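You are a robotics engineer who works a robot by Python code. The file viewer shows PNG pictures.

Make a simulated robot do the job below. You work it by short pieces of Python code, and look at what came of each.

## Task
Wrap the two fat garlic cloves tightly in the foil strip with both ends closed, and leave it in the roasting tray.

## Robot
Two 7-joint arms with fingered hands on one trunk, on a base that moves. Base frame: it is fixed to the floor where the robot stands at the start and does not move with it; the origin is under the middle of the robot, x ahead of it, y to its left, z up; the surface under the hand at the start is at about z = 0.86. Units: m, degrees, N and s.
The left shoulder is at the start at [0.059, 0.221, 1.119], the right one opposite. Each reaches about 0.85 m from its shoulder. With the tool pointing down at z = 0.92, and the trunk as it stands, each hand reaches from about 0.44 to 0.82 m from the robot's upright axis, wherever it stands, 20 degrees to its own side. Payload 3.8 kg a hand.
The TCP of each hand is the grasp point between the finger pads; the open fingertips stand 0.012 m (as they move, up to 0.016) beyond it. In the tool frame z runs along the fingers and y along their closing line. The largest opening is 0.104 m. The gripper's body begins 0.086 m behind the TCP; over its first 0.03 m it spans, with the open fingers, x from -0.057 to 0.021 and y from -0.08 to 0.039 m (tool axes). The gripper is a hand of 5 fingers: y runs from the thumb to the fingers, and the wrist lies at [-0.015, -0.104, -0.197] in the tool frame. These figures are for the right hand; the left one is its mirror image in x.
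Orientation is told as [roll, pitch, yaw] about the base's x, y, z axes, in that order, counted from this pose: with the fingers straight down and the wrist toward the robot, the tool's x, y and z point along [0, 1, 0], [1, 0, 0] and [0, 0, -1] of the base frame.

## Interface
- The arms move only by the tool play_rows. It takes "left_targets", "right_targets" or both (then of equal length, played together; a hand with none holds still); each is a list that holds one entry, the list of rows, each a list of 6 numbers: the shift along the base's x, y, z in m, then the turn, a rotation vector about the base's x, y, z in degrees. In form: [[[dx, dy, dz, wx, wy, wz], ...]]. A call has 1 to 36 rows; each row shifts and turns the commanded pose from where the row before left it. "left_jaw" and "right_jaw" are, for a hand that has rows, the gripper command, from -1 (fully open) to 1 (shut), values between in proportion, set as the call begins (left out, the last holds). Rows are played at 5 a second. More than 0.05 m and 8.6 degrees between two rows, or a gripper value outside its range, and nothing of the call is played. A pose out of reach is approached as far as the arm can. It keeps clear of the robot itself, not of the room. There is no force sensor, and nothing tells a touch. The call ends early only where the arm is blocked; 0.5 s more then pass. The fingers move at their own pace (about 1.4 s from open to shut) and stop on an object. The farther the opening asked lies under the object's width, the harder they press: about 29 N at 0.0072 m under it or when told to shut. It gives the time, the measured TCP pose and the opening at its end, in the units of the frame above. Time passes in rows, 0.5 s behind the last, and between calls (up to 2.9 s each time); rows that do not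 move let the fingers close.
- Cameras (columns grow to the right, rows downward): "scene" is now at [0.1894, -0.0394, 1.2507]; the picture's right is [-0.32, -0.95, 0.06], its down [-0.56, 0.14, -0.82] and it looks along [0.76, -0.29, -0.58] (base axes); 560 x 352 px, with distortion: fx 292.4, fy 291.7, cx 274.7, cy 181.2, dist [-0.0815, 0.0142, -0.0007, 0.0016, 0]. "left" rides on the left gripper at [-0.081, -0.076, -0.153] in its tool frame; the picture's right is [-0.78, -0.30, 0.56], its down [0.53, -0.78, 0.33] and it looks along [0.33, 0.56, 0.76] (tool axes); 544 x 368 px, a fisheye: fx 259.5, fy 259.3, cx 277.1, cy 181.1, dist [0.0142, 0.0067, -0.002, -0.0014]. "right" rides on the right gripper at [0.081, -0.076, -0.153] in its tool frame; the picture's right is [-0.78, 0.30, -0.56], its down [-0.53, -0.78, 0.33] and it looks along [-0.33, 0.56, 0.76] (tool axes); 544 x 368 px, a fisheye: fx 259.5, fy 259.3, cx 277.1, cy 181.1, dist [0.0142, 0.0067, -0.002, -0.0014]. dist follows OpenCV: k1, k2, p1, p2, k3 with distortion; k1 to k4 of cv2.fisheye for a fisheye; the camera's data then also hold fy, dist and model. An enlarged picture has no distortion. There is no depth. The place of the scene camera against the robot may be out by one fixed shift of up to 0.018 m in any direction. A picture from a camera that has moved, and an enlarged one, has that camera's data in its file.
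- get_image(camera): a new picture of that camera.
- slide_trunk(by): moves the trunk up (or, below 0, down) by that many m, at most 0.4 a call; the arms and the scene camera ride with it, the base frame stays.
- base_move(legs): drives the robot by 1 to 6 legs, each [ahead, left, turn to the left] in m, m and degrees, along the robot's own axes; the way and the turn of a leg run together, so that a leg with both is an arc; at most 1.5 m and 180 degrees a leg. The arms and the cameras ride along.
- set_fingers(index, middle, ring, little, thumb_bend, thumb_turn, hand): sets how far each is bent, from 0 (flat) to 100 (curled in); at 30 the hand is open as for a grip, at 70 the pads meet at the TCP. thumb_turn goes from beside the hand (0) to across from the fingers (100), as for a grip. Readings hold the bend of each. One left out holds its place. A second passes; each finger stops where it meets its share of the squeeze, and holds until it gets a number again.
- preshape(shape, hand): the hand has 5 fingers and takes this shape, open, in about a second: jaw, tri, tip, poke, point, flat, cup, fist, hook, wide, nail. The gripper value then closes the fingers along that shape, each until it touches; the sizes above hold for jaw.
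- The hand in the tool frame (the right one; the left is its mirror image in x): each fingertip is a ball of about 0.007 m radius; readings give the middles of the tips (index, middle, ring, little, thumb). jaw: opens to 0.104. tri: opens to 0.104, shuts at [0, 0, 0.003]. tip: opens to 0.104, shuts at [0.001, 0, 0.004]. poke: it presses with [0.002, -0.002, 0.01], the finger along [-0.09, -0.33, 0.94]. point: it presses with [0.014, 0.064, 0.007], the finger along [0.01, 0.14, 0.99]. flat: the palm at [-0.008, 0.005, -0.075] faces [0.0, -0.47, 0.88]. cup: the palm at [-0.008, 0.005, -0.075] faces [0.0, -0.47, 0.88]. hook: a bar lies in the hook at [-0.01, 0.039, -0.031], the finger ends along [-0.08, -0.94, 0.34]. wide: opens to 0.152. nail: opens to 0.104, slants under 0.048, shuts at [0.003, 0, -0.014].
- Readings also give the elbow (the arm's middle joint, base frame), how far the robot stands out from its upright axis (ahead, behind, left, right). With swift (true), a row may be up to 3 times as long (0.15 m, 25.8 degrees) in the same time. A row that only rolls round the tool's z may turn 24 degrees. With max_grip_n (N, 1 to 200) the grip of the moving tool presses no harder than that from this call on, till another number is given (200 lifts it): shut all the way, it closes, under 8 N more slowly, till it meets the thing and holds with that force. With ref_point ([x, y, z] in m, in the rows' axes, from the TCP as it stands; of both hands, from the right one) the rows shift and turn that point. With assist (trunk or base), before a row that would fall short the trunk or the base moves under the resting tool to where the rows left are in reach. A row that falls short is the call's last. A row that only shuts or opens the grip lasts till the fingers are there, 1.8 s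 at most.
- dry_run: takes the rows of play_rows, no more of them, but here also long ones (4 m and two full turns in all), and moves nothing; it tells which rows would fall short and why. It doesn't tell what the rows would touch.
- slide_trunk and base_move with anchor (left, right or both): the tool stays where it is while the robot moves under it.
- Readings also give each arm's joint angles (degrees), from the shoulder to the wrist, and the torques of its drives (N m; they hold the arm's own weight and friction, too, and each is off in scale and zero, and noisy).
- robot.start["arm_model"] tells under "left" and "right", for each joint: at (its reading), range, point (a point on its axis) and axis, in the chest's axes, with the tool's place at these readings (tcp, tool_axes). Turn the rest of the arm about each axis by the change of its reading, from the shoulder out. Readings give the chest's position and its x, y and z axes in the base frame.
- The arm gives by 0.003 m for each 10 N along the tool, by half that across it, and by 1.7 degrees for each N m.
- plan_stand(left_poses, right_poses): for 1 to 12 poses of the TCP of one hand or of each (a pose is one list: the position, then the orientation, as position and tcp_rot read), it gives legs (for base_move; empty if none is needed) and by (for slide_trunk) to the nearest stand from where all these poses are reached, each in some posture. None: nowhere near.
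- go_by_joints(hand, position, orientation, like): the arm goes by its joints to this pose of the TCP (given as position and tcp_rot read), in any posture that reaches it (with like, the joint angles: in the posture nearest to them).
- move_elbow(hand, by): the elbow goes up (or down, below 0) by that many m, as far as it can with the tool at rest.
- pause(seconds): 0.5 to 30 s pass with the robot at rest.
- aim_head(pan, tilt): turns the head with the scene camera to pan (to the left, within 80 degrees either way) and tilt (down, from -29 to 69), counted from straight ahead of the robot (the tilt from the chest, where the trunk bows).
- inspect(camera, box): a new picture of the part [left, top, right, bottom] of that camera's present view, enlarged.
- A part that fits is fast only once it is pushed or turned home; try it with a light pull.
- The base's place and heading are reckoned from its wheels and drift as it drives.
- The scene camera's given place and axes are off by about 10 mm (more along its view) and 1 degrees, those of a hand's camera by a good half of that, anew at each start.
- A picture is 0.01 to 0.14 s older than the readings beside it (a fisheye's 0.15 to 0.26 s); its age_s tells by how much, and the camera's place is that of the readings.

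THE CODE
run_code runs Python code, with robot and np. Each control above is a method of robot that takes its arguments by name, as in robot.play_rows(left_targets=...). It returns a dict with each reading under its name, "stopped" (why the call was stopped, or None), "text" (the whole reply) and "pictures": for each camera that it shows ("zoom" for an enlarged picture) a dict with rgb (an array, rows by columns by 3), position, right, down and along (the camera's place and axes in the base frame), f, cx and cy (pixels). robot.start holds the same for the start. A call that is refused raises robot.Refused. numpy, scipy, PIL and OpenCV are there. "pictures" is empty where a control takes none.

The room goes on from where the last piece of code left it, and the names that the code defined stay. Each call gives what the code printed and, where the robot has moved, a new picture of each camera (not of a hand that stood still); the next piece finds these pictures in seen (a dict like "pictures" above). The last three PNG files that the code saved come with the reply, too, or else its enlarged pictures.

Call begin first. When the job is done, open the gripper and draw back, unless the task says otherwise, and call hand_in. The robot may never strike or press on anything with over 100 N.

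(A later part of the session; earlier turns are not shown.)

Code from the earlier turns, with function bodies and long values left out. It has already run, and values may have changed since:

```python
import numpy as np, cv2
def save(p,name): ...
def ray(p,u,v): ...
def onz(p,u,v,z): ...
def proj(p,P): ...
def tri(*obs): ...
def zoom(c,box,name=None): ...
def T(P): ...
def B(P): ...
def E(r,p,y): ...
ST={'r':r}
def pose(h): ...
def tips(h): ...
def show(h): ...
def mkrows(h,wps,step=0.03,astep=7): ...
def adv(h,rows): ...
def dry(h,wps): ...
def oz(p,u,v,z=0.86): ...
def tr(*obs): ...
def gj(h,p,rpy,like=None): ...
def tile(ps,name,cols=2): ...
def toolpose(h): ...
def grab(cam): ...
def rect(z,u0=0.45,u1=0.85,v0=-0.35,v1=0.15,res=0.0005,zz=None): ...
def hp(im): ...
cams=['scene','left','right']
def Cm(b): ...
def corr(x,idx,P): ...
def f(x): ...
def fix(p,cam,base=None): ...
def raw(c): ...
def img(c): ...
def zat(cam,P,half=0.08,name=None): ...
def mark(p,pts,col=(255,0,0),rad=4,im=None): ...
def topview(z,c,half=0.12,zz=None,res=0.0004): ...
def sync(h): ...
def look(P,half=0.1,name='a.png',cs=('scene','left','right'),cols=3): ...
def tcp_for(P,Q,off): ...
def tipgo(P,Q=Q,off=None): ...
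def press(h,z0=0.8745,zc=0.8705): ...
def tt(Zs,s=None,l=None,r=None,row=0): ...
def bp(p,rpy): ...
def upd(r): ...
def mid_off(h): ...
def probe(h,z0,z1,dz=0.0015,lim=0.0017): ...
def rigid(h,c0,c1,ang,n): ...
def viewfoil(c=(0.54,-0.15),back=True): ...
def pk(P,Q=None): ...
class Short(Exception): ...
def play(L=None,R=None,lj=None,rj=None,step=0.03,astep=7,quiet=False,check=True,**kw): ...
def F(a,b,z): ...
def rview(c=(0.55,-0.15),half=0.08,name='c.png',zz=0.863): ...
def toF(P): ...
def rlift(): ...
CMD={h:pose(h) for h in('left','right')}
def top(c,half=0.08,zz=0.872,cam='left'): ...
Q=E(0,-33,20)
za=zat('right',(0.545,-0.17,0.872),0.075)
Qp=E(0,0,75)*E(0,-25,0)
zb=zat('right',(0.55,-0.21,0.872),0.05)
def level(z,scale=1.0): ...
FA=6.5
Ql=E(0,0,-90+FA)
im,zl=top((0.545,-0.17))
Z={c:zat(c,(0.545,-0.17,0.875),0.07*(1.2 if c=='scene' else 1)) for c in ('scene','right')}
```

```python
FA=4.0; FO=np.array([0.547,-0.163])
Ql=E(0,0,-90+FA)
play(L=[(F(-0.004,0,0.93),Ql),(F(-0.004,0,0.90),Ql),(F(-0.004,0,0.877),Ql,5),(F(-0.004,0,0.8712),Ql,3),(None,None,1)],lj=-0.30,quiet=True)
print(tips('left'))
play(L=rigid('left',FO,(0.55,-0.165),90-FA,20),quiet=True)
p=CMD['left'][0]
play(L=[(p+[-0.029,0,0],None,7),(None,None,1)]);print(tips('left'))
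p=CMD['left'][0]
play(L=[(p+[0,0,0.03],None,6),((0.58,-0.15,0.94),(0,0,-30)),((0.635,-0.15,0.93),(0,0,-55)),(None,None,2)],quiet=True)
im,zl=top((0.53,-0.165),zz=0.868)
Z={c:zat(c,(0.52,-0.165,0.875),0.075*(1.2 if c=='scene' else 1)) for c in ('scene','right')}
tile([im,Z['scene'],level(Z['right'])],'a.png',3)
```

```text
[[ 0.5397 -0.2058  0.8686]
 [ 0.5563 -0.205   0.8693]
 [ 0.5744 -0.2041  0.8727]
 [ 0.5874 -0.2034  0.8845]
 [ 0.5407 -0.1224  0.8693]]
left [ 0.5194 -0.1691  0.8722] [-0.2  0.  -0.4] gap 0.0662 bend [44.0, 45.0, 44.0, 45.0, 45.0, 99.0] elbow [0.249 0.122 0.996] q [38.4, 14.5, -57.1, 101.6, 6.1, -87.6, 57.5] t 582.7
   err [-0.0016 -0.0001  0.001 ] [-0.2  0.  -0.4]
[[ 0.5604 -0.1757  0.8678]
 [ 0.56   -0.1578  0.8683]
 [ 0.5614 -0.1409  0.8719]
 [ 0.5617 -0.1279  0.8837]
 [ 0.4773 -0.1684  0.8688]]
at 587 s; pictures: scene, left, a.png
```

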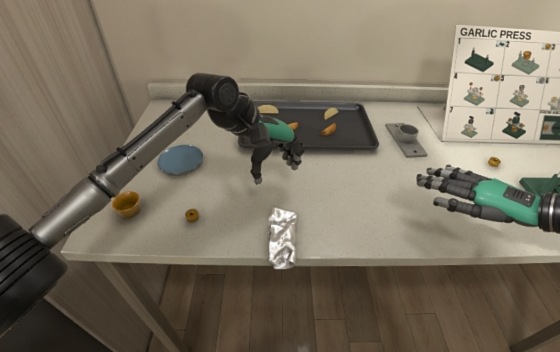

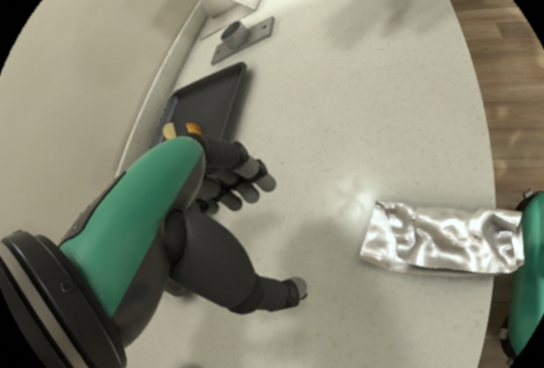

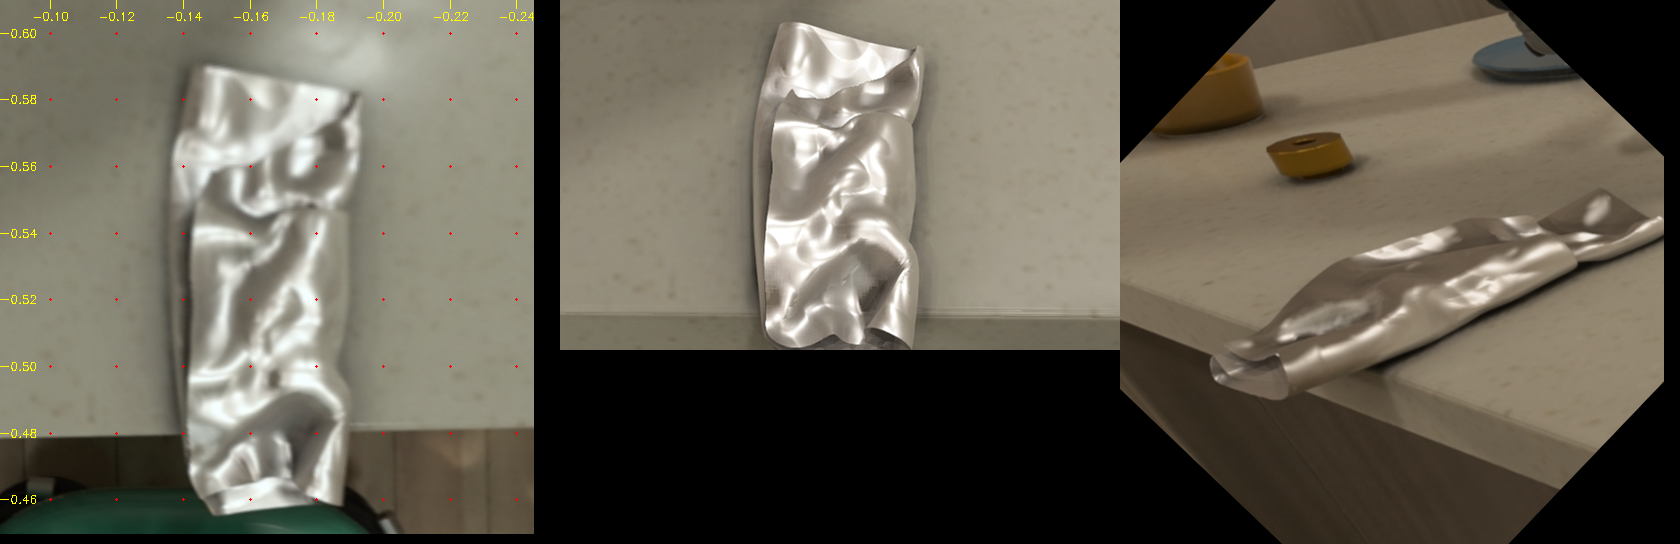

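```python
Ql=E(0,0,-90)
play(L=[((0.55,-0.16,0.93),Ql),((0.512,-0.163,0.915),Ql),((0.512,-0.163,0.897),Ql,5),(None,None,1)],lj=0.75,quiet=True)
probe('left',0.894,0.886,dz=0.002,lim=0.0022)
print(tips('left'))
Q=E(0,-30,20)
play(R=[tipgo((0.50,-0.33,0.94),Q),tipgo((0.44,-0.27,0.90),Q),tipgo((0.42,-0.20,0.86),Q),tipgo((0.43,-0.153,0.843),Q),tipgo((0.466,-0.153,0.843),Q)+(5,),(None,None,1)])
print(tips('right'))
Z=look((0.50,-0.165,0.872),0.065,'a.png')
```

```text
0.894 [-0.0011  0.0007  0.0007] [0.8909 0.8906 0.8946 0.9062 0.8918] [14.34, 0.08, 5.37, 5.02, 0.5, 0.52, 0.02]
0.892 [-0.0004 -0.0011  0.0005] [0.8887 0.8884 0.8924 0.904  0.8896] [14.32, 0.11, 5.54, 4.73, 0.5, 0.54, -0.01]
0.89 [-0.0023  0.0004  0.0002] [0.8864 0.8861 0.8901 0.9017 0.8873] [13.97, 0.69, 5.62, 5.03, 0.5, 0.51, -0.01]
0.888 [-0.001  -0.0006  0.0015] [0.8857 0.8854 0.8894 0.901  0.8866] [14.1, -0.12, 5.36, 4.84, 0.48, 0.54, 0.02]
0.886 [-0.0017 -0.0002  0.0017] [0.8839 0.8849 0.8876 0.8992 0.8848] [13.74, 0.46, 5.24, 4.74, 0.47, 0.52, 0.0]
[[ 0.5043 -0.176   0.8839]
 [ 0.5211 -0.1764  0.8849]
 [ 0.5383 -0.1775  0.8876]
 [ 0.5534 -0.1791  0.8992]
 [ 0.5106 -0.1481  0.8848]]
right [ 0.3831 -0.1724  0.7749] [  0.3 -30.   19.7] gap 0.0385 bend [0.0, 2.0, 0.0, 0.0, 70.0, 0.0] elbow [ 0.009 -0.499  0.967] q [-15.3, 30.0, -44.8, 116.5, -54.0, -33.5, 68.9] t 601.9
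   err [-0.0026 -0.0008  0.0026] [ 0.2  0.1 -0.1]
[[ 0.446  -0.1373  0.844 ]
 [ 0.4633 -0.1554  0.8369]
 [ 0.4619 -0.179   0.8443]
 [ 0.4475 -0.2089  0.8483]
 [ 0.3933 -0.1272  0.8439]]
at 602 s; pictures: scene, right, left, a.png
```

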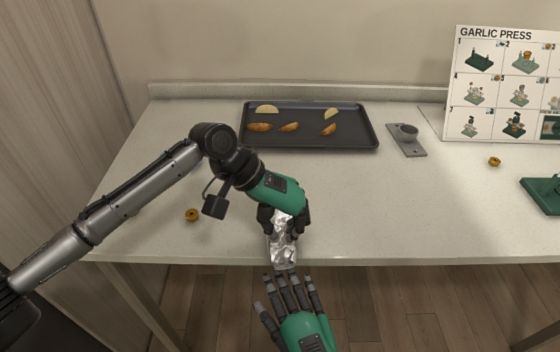

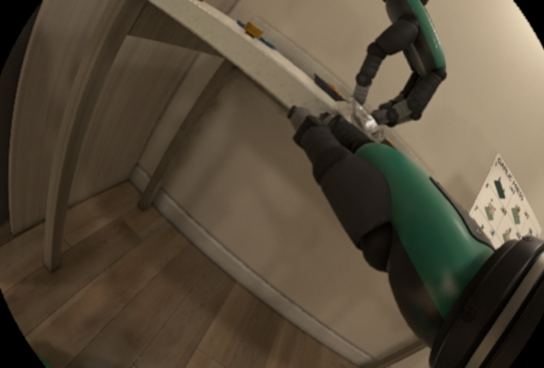

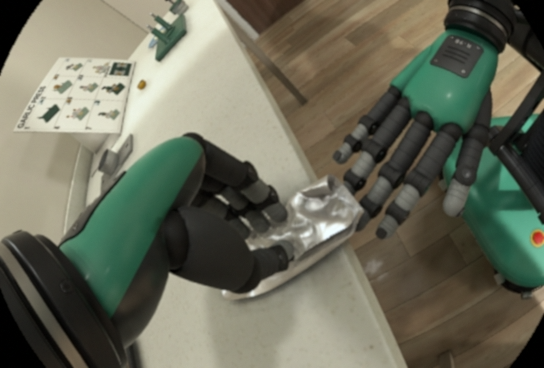

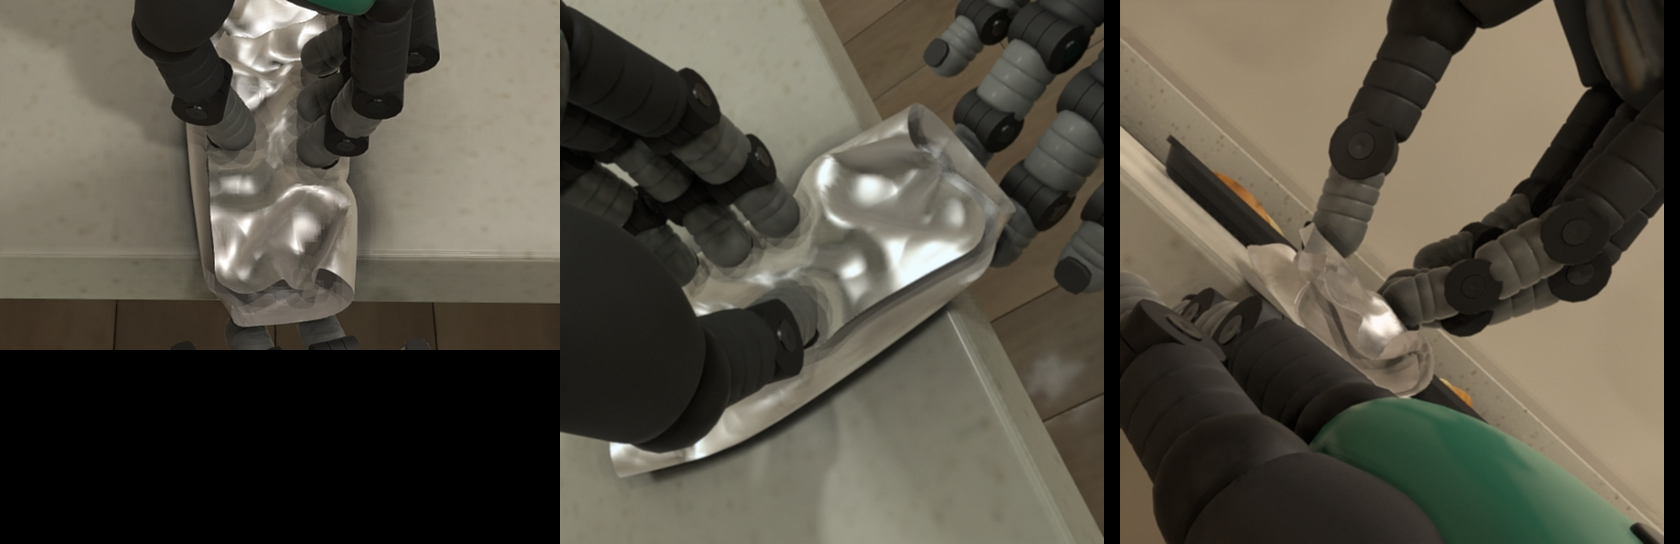

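```python
upd(robot.preshape(shape='flat',hand='right')); print(tips('right'))
play(R=[tipgo((0.468,-0.153,0.860),Q),tipgo((0.470,-0.153,0.873),Q),tipgo((0.477,-0.153,0.879),Q),tipgo((0.483,-0.153,0.882),Q),(None,None,1)],step=0.003)
print(tips('right'))
Z=look((0.50,-0.165,0.878),0.06,'a.png')
```

```text
[[ 0.4462 -0.1373  0.844 ]
 [ 0.4642 -0.1562  0.8441]
 [ 0.4621 -0.179   0.8443]
 [ 0.4455 -0.2069  0.8394]
 [ 0.3935 -0.1272  0.8439]]
right [ 0.4032 -0.1716  0.8128] [  0.3 -30.   19.7] gap 0.0959 bend [0.0, 0.0, 0.0, 2.0, 70.0, 0.0] elbow [ 0.026 -0.507  0.969] q [-11.5, 32.0, -45.1, 122.2, -43.5, -38.2, 61.1] t 607.0
   err [0.0005 0.     0.0015] [ 0.2  0.1 -0.1]
[[ 0.4661 -0.1365  0.8819]
 [ 0.4841 -0.1554  0.882 ]
 [ 0.4829 -0.1777  0.882 ]
 [ 0.4664 -0.2069  0.8775]
 [ 0.4134 -0.1264  0.8818]]
at 607 s; pictures: scene, right, left, a.png
```

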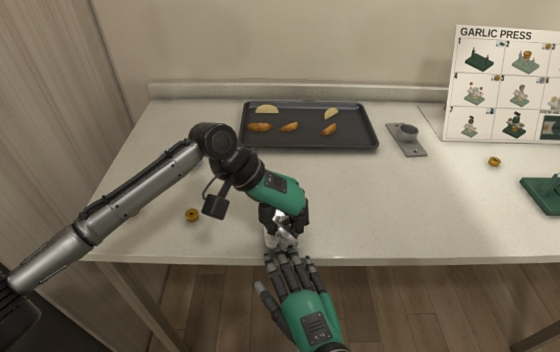

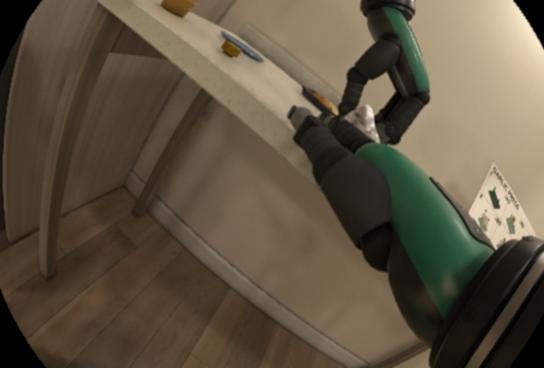

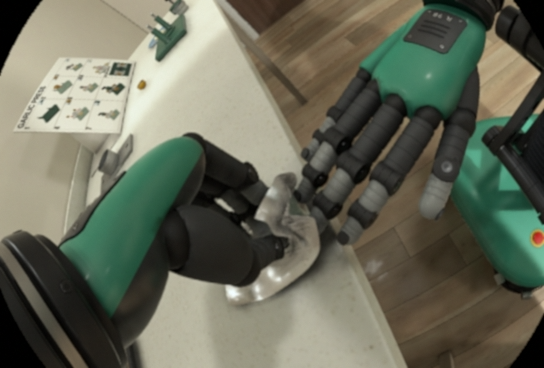

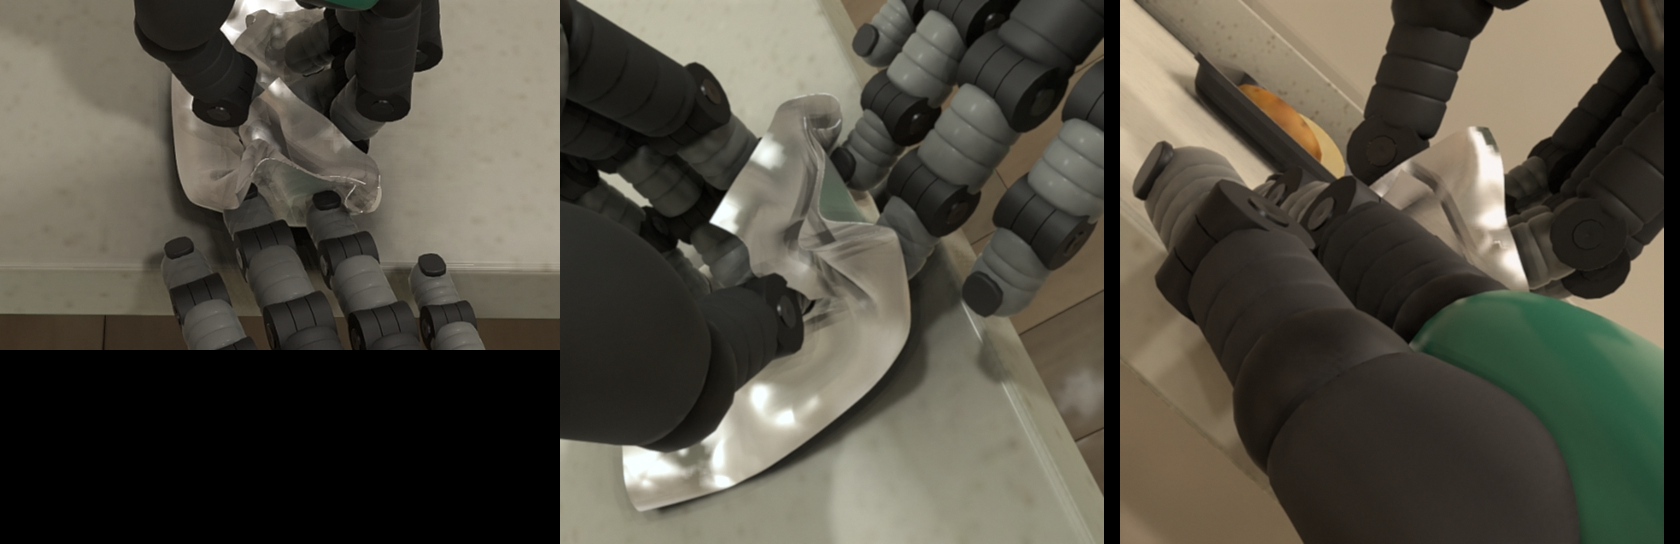

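```python
play(L=[((0.516,-0.163,0.896),None,3),((0.563,-0.163,0.896),None,6),((0.563,-0.163,0.877),None,5),((0.563,-0.163,0.8715),None,2),(None,None,1)],quiet=True)
print(tips('left'))
Z1={c:zat(c,(0.515,-0.165,0.878),0.06*(1.2 if c=='scene' else 1)) for c in cams}
Q=E(0,-27,20)
play(R=[tipgo((0.484,-0.152,0.888),Q),tipgo((0.497,-0.152,0.8915),Q),tipgo((0.520,-0.152,0.891),Q),tipgo((0.523,-0.152,0.886),Q),(None,None,1)],step=0.003)
print(tips('right'),ST['r']['right_joint torques'])
Z={c:zat(c,(0.515,-0.165,0.878),0.06*(1.2 if c=='scene' else 1)) for c in cams}
tile([Z1[c] for c in cams]+[Z[c] for c in cams],'a.png',3)
```

```text
[[ 0.5552 -0.1771  0.8683]
 [ 0.5718 -0.1769  0.8689]
 [ 0.5891 -0.1775  0.8731]
 [ 0.6032 -0.1807  0.8841]
 [ 0.5611 -0.1497  0.8694]]
right [ 0.4383 -0.1741  0.8215] [ -0.  -27.2  20. ] gap 0.0959 bend [0.0, 0.0, 0.0, 3.0, 70.0, 0.0] elbow [ 0.069 -0.509  0.966] q [-2.4, 32.2, -46.0, 120.8, -29.7, -42.6, 53.9] t 615.8
   err [-0.001  -0.0022  0.0018] [ 0.1 -0.2  0. ]
[[ 0.5041 -0.1374  0.887 ]
 [ 0.5233 -0.1558  0.8885]
 [ 0.5204 -0.178   0.8873]
 [ 0.5035 -0.2076  0.8845]
 [ 0.4514 -0.1274  0.889 ]] [3.52, 1.77, 3.16, 8.79, -0.33, 0.25, -0.01]
at 616 s; pictures: scene, right, left, a.png
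```

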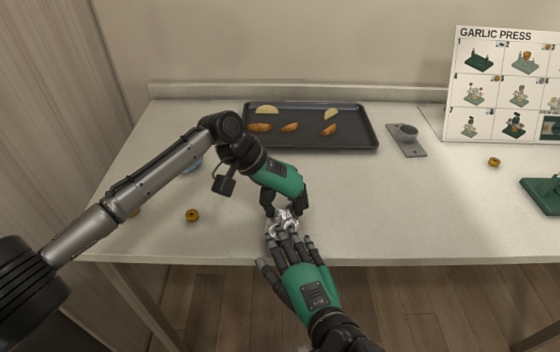

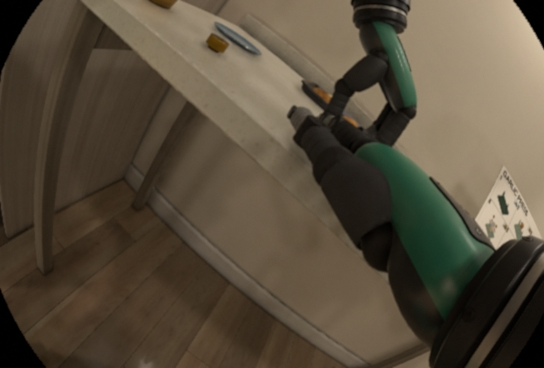

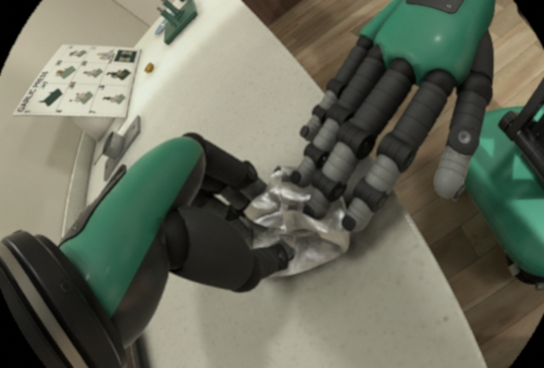

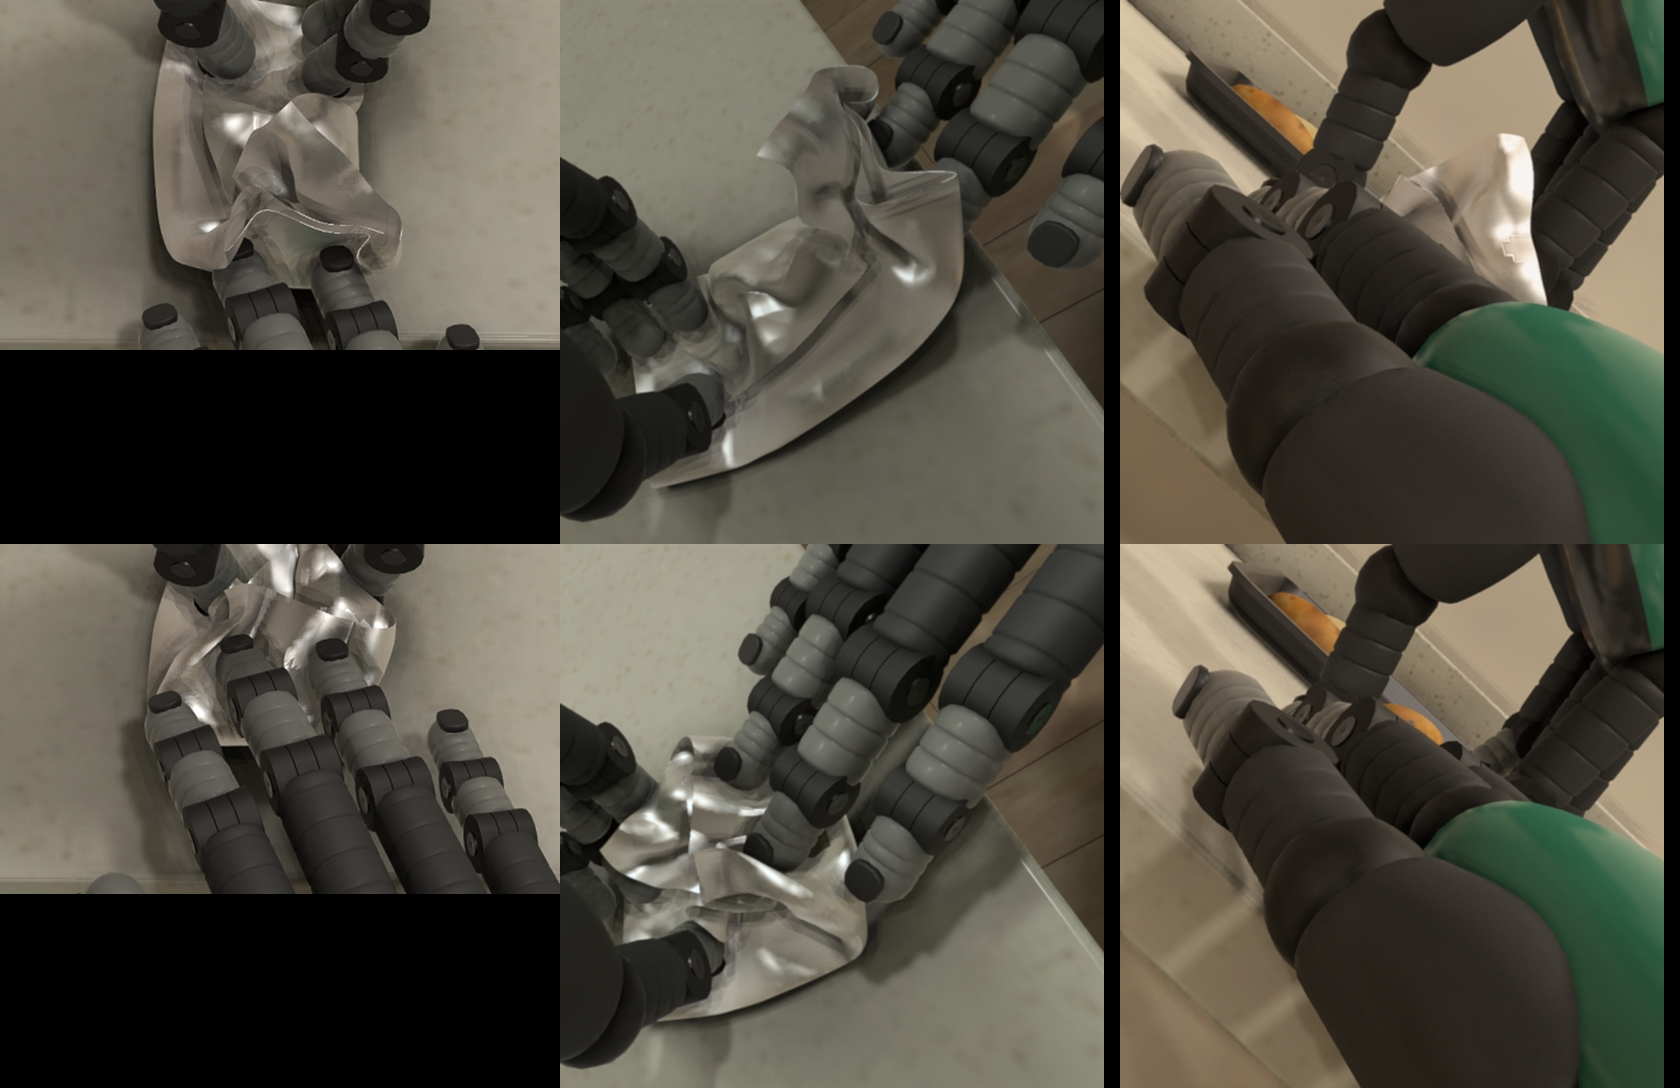

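```python
play(R=[tipgo((0.518,-0.152,0.912),Q)+(5,),tipgo((0.47,-0.20,0.925),Q),tipgo((0.48,-0.31,0.90),Q)],quiet=True)
def lup():
    p=CMD['left'][0]
    play(L=[(p+[0.002,0,0.035],None,6),((0.59,-0.15,0.94),(0,0,-70)),((0.645,-0.155,0.93),(0,0,-55)),(None,None,2)],quiet=True)
def insp(c,half=0.06,zz=0.870):
    im,zl=top(c,half,zz)
    im=cv2.resize(im,(544,544))
    Z={k:zat(k,(c[0],c[1],0.875),half*(1.3 if k=='scene' else 1)) for k in ('scene','right')}; Z['left']=zl
    tile([im,Z['scene'],level(Z['right'])],'a.png',3); return Z
lup(); Z=insp((0.545,-0.165))
```

```text
at 625 s; pictures: scene, right, left, a.png
```

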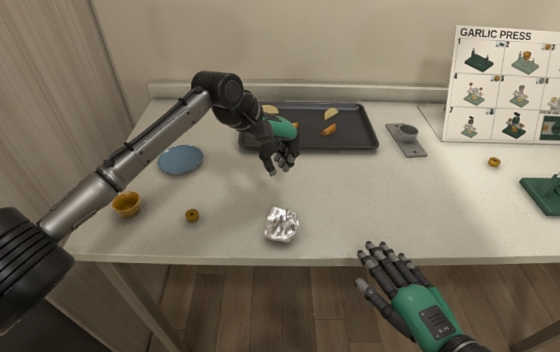

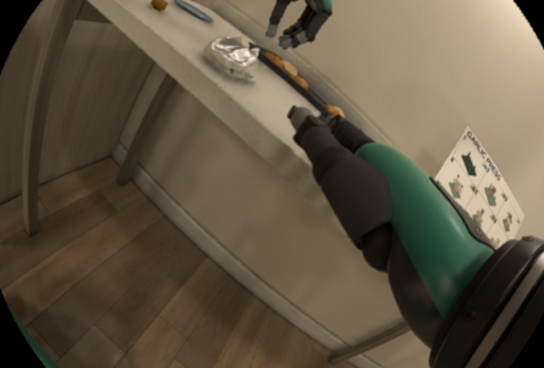

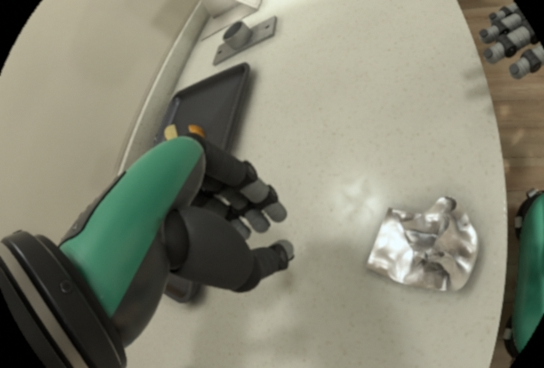

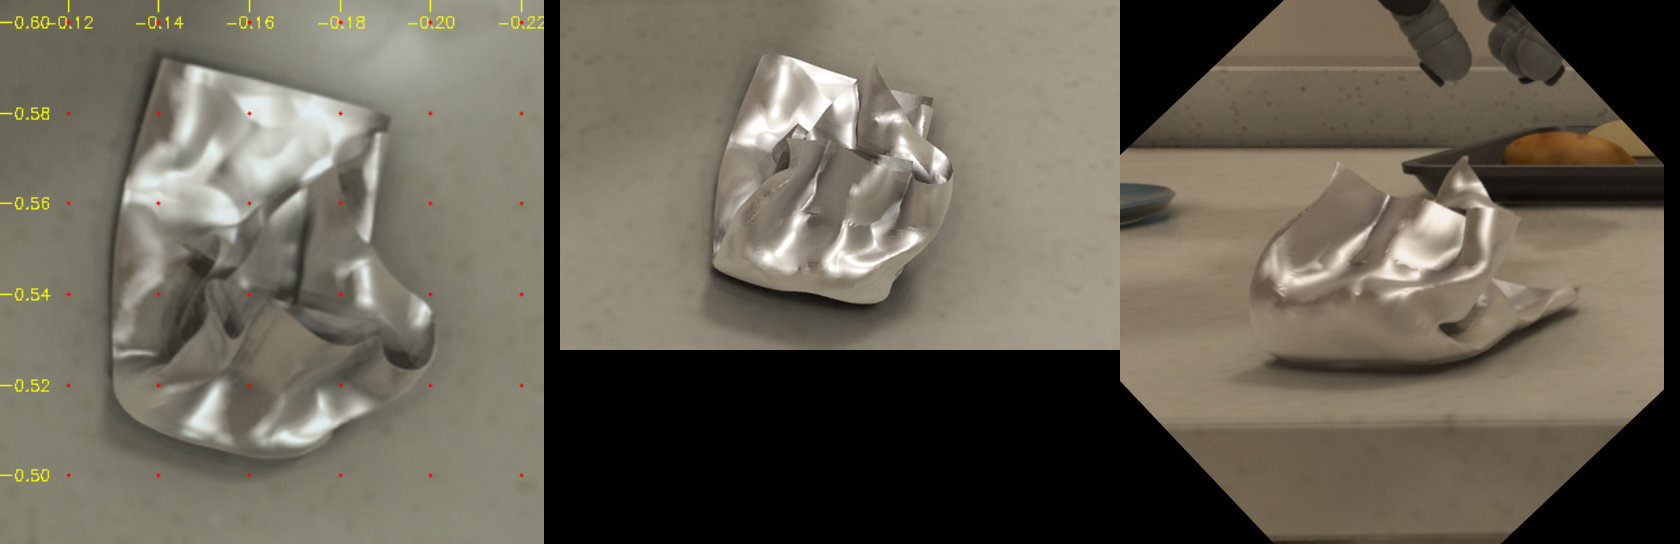

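```python
play(L=[((0.68,-0.08,0.96),(0,0,-55))],quiet=True)
Q=E(0,-31,10)
play(R=[tipgo((0.48,-0.22,0.935),Q),tipgo((0.535,-0.160,0.928),Q)],quiet=True)
play(R=[tipgo((0.553,-0.160,0.908),Q),tipgo((0.567,-0.160,0.892),Q),tipgo((0.568,-0.160,0.8865),Q),(None,None,1)],step=0.004)
print(tips('right'),ST['r']['right_joint torques'])
play(R=[tipgo((0.568,-0.160,0.905),Q)+(4,),tipgo((0.568,-0.171,0.905),Q)+(2,),tipgo((0.568,-0.171,0.8865),Q)+(5,),(None,None,1)])
print(tips('right'),ST['r']['right_joint torques'])
Q2=E(0,-30,20)
play(R=[tipgo((0.566,-0.171,0.92),Q)+(5,),tipgo((0.50,-0.24,0.93),Q2),tipgo((0.49,-0.31,0.90),Q2)],quiet=True)
play(L=[((0.645,-0.155,0.93),(0,0,-55)),(None,None,2)],quiet=True)
Z=insp((0.545,-0.165))
```

```text
right [ 0.4872 -0.165   0.8153] [  0.1 -31.2   9.9] gap 0.0959 bend [0.0, 0.0, 0.0, 2.0, 70.0, 0.0] elbow [ 0.076 -0.452  0.945] q [-0.8, 19.9, -43.7, 110.4, -43.0, -43.9, 60.4] t 631.0
   err [ 0.0003 -0.0007  0.0009] [ 0.1 -0.2 -0. ]
[[ 0.5537 -0.1412  0.8859]
 [ 0.5687 -0.1625  0.8866]
 [ 0.5629 -0.1852  0.8868]
 [ 0.5418 -0.2114  0.8809]
 [ 0.5036 -0.1222  0.8847]] [3.72, 0.01, 2.17, 9.49, -0.46, 0.34, -0.01]
right [ 0.4862 -0.1762  0.8162] [  0.2 -31.2   9.9] gap 0.0959 bend [0.0, 0.0, 0.0, 2.0, 70.0, 0.0] elbow [ 0.07  -0.46   0.946] q [-1.3, 22.0, -43.2, 111.4, -42.3, -43.5, 61.3] t 633.7
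   err [-0.0007 -0.0009  0.0018] [ 0.2 -0.2  0. ]
[[ 0.5517 -0.1525  0.8877]
 [ 0.5677 -0.1738  0.8874]
 [ 0.5619 -0.1965  0.8876]
 [ 0.5408 -0.221   0.8827]
 [ 0.5026 -0.1335  0.8856]] [4.44, 1.03, 2.32, 8.9, -0.43, 0.41, -0.06]
at 638 s; pictures: scene, right, a.png
```

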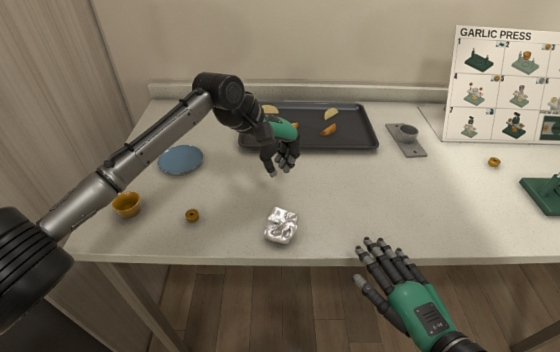

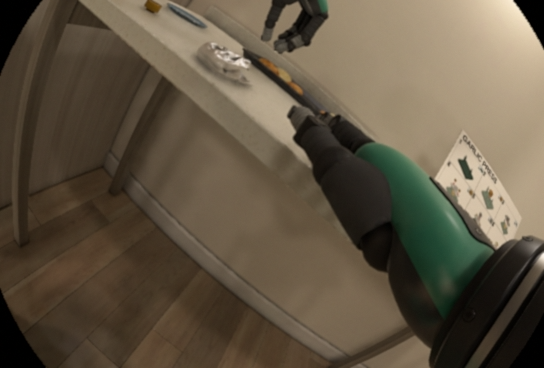

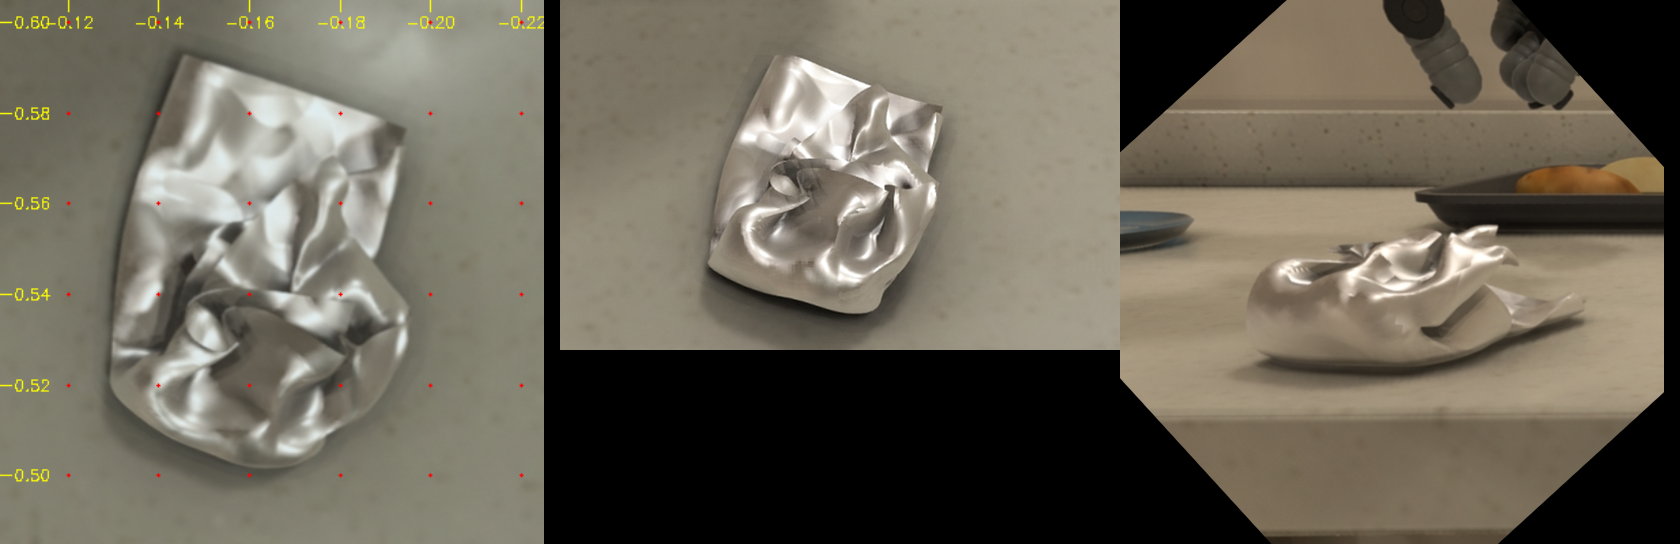

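```python
show('left'); show('right')
insp((0.545,-0.16),0.07)
```

```text
left [ 0.643  -0.1554  0.9285] [  0.2  -0.2 -55.4] gap 0.0133 bend [65.0, 65.0, 65.0, 65.0, 65.0, 100.0] elbow [0.324 0.116 1.076] q [59.4, 12.6, -48.2, 67.3, 57.7, -66.9, -20.2] t 637.9
right [ 0.4096 -0.3307  0.8282] [  0.  -30.   19.9] gap 0.0959 bend [0.0, 0.0, 0.0, 2.0, 70.0, 0.0] elbow [-0.003 -0.604  1.062] q [-31.0, 54.3, -16.5, 128.5, -38.3, -21.7, 75.4] t 637.9
at 638 s; pictures: a.png
```

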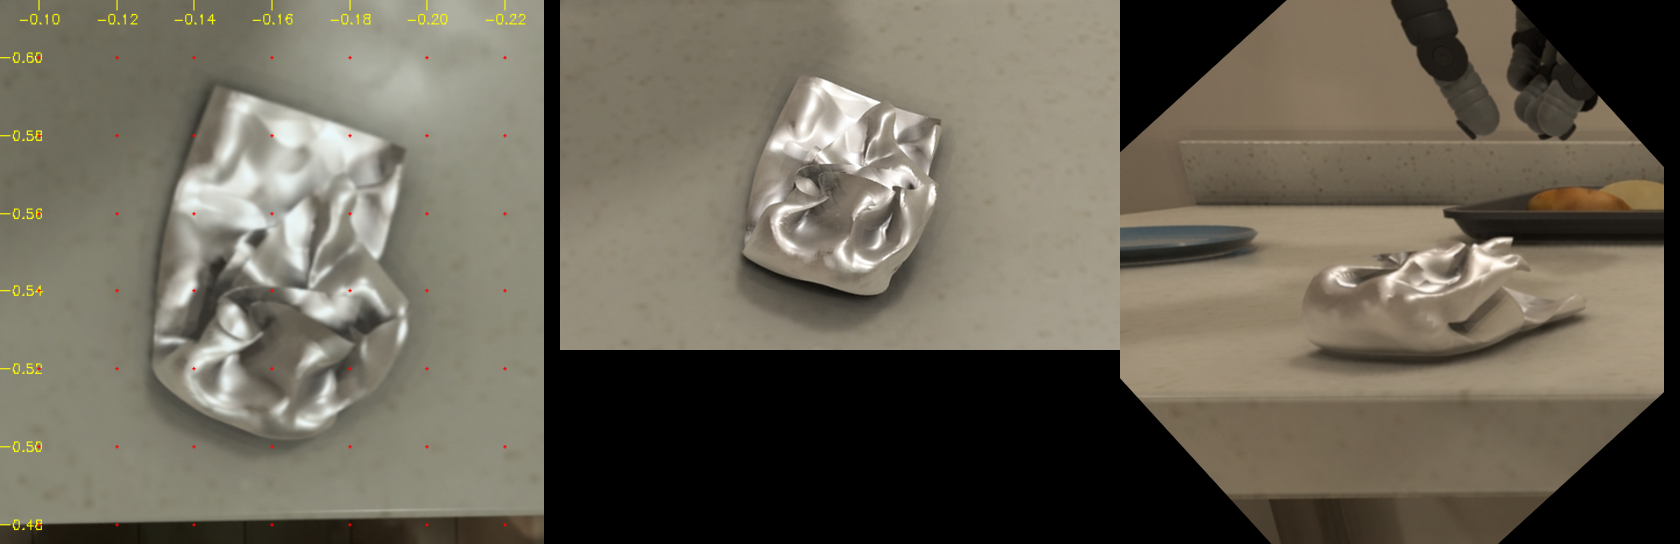

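```python
play(L=[((0.59,-0.155,0.94),(0,0,-80)),((0.527,-0.161,0.92),(0,0,-103)),(None,None,3)],lj=-0.5,max_grip_n=4)
print(np.round(tips('left'),4))
look((0.53,-0.16,0.885),0.08)
```

```text
left [ 0.5264 -0.161   0.92  ] [  -0.1   -0.3 -103.2] gap 0.0782 bend [40.0, 40.0, 40.0, 40.0, 40.0, 99.0] elbow [0.309 0.137 1.06 ] q [54.9, 16.4, -48.8, 77.0, 78.9, -85.1, -59.8] t 640.2
   err [-0.0006 -0.      0.    ] [-0.3  0.2 -0.2]
[[ 0.5103 -0.2029  0.9161]
 [ 0.5266 -0.208   0.9161]
 [ 0.5438 -0.2124  0.9195]
 [ 0.5571 -0.2167  0.934 ]
 [ 0.5369 -0.1156  0.9167]]
at 640 s; pictures: scene, left, a.png
```

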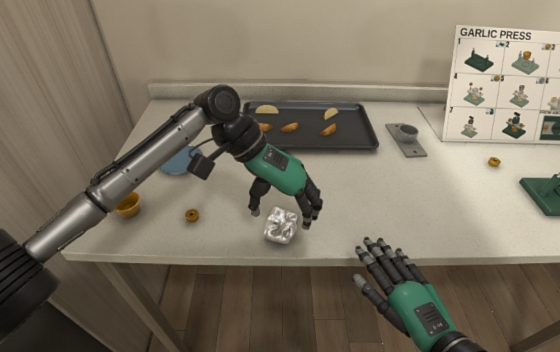

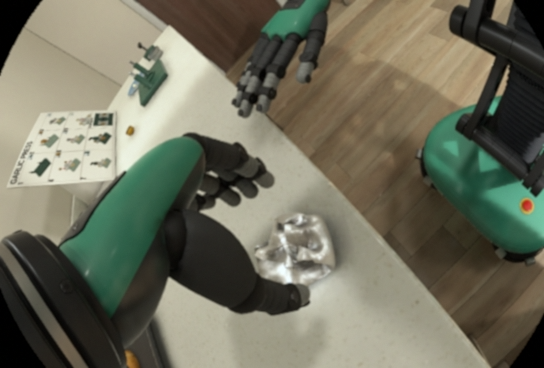

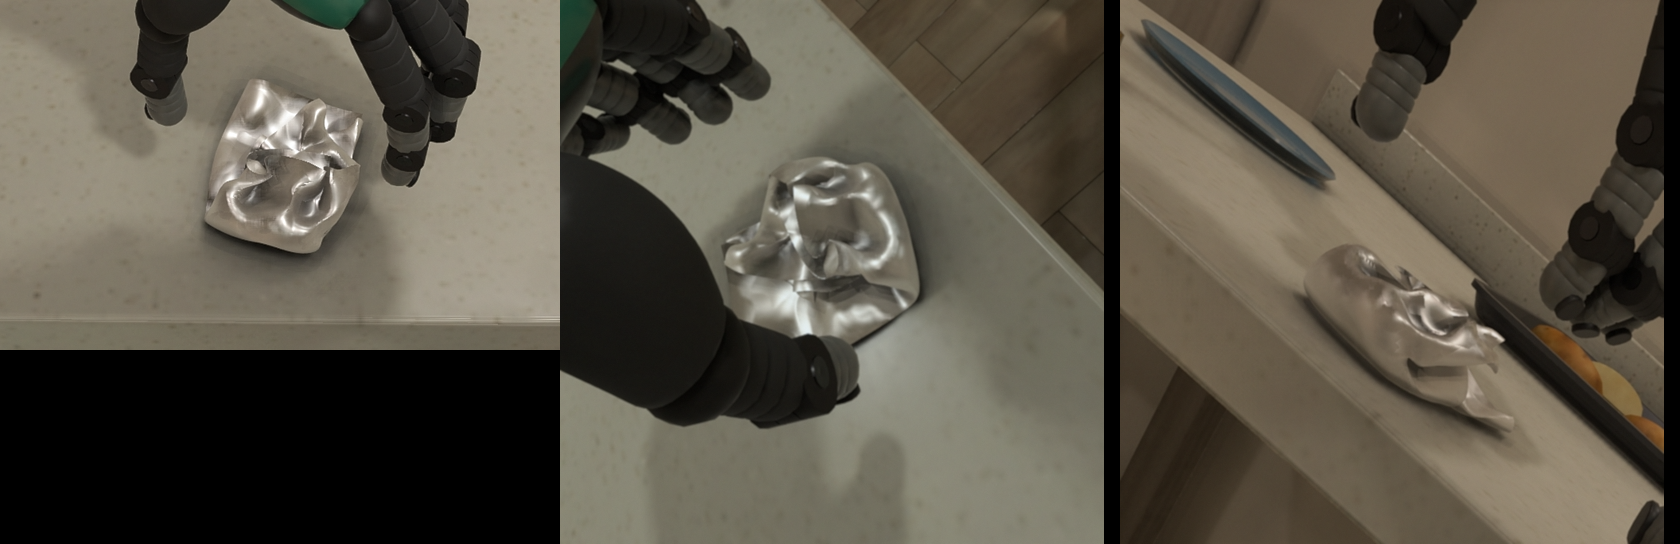

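```python
play(L=[((0.526,-0.160,0.8755),None,6),(None,None,2)],quiet=True)
play(L=[(None,None,5)],lj=0.05,max_grip_n=4)
print(np.round(tips('left'),4))
look((0.53,-0.16,0.875),0.065)
```

```text
left [ 0.5249 -0.1598  0.8764] [  -0.1   -0.3 -103.1] gap 0.0497 bend [51.0, 51.0, 51.0, 51.0, 51.0, 100.0] elbow [0.298 0.13  1.046] q [51.8, 15.7, -50.0, 73.6, 77.2, -81.5, -63.9] t 644.1
   err [-0.0011  0.0002  0.0009] [-0.3  0.2 -0.1]
[[ 0.5118 -0.1894  0.8725]
 [ 0.5286 -0.1934  0.8721]
 [ 0.5446 -0.1972  0.8758]
 [ 0.5574 -0.203   0.8889]
 [ 0.5327 -0.1277  0.8731]]
at 644 s; pictures: scene, left, a.png
```

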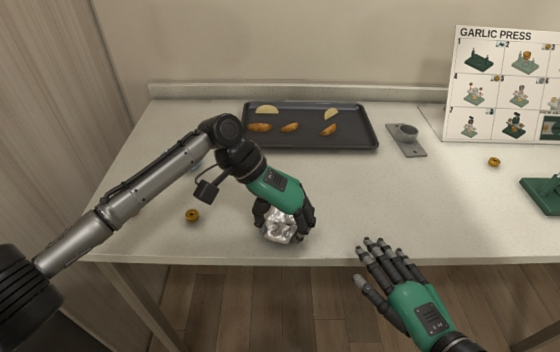

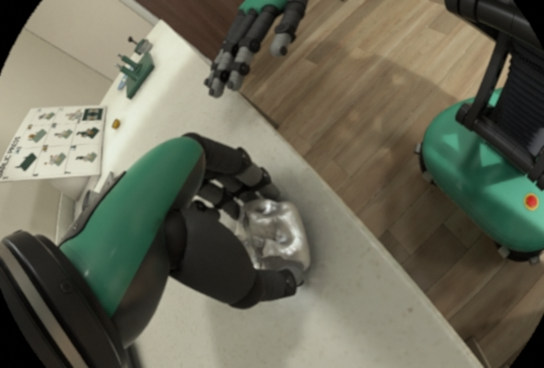

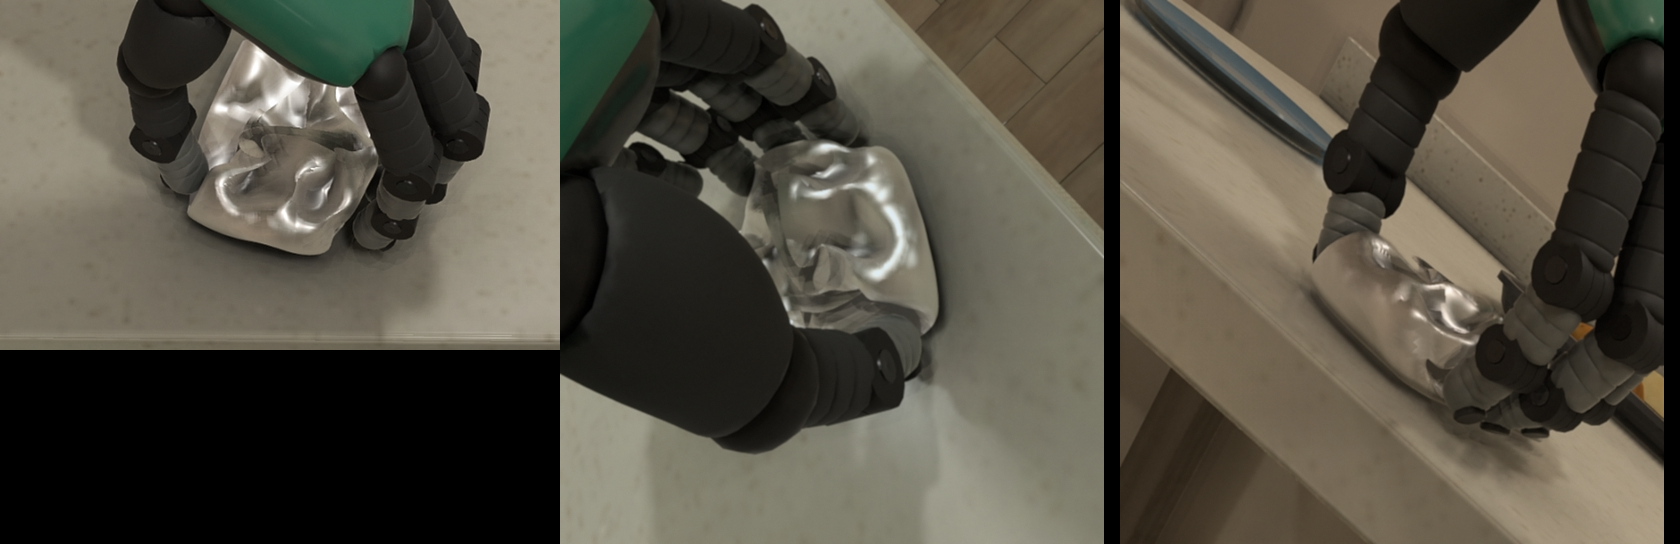

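```python
play(L=[((0.526,-0.160,0.873),None,2),(None,None,1)],quiet=True)
play(L=[(None,None,5)],lj=0.22,max_grip_n=4)
print(np.round(tips('left'),4))
look((0.53,-0.16,0.875),0.065)
```

```text
left [ 0.5253 -0.1593  0.8732] [  -0.1   -0.3 -103.1] gap 0.0369 bend [58.0, 57.0, 61.0, 61.0, 55.0, 100.0] elbow [0.295 0.13  1.045] q [51.5, 15.7, -50.1, 73.5, 77.1, -81.2, -64.1] t 646.4
   err [-0.0007  0.0007  0.0002] [-0.3  0.2 -0.1]
[[ 0.5146 -0.1794  0.8697]
 [ 0.5299 -0.1859  0.8702]
 [ 0.5467 -0.1845  0.8738]
 [ 0.5626 -0.1898  0.8849]
 [ 0.5311 -0.1349  0.8715]]
at 646 s; pictures: scene, left, a.png
```

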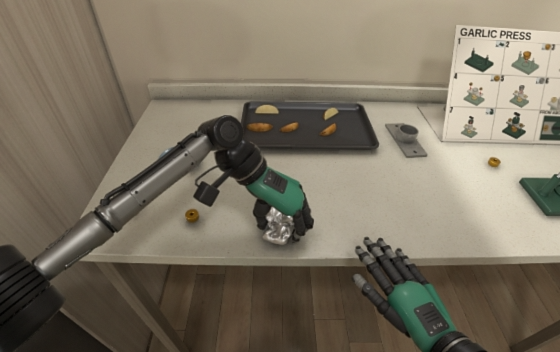

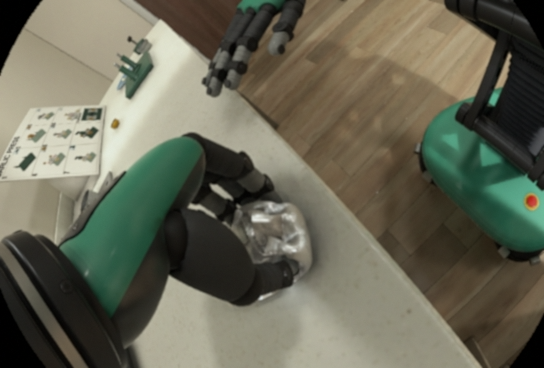

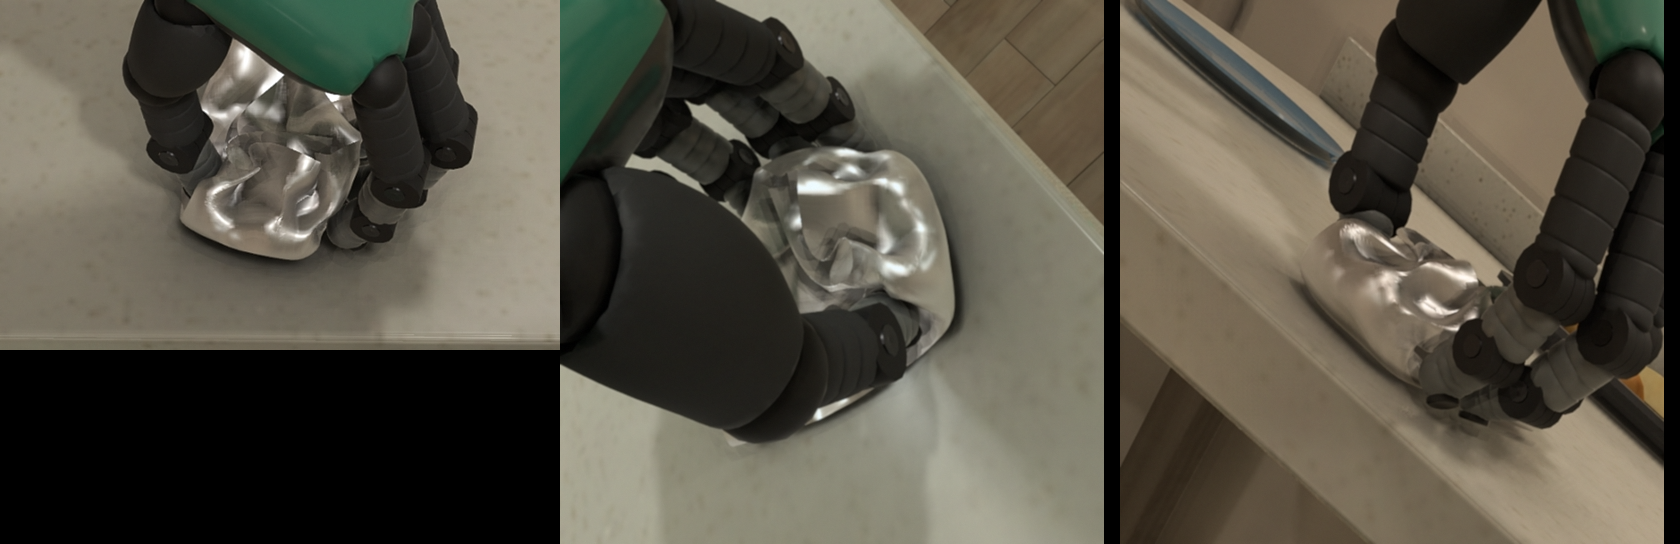

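```python
play(L=[((0.526,-0.160,0.8745),None,2)],quiet=True)
w=rigid('left',(0.526,-0.160),(0.535,-0.160),100,22)
play(L=w+[(None,None,1)])
look((0.535,-0.16,0.875),0.07,name='b.png')
w=rigid('left',(0.535,-0.160),(0.535,-0.160),93,21)
play(L=w+[(None,None,2)])
print(np.round(tips('left'),4))
look((0.525,-0.16,0.875),0.07)
```

```text
left [ 0.5347 -0.16    0.8765] [-0.2 -0.2 -2.9] gap 0.0384 bend [54.0, 54.0, 55.0, 54.0, 55.0, 100.0] elbow [0.238 0.109 0.982] q [34.1, 11.5, -49.5, 100.1, 3.5, -85.4, 47.9] t 652.1
   err [-0.0003  0.      0.002 ] [-0.2 -0.2  0.1]
left [ 0.5342 -0.1627  0.8751] [ 0.1 -0.1 90.2] gap 0.0384 bend [54.0, 54.0, 55.0, 54.0, 55.0, 100.0] elbow [0.34  0.003 1.123] q [73.2, -7.9, -87.0, 52.8, 51.5, -114.7, 148.5] t 656.9
   err [-0.0008 -0.0027  0.0006] [0.1 0.1 0.2]
[[ 0.54   -0.1355  0.8708]
 [ 0.5239 -0.1349  0.8713]
 [ 0.5055 -0.1349  0.8763]
 [ 0.4911 -0.1328  0.8874]
 [ 0.534  -0.1928  0.8717]]
at 657 s; pictures: scene, left, b.png, a.png
```

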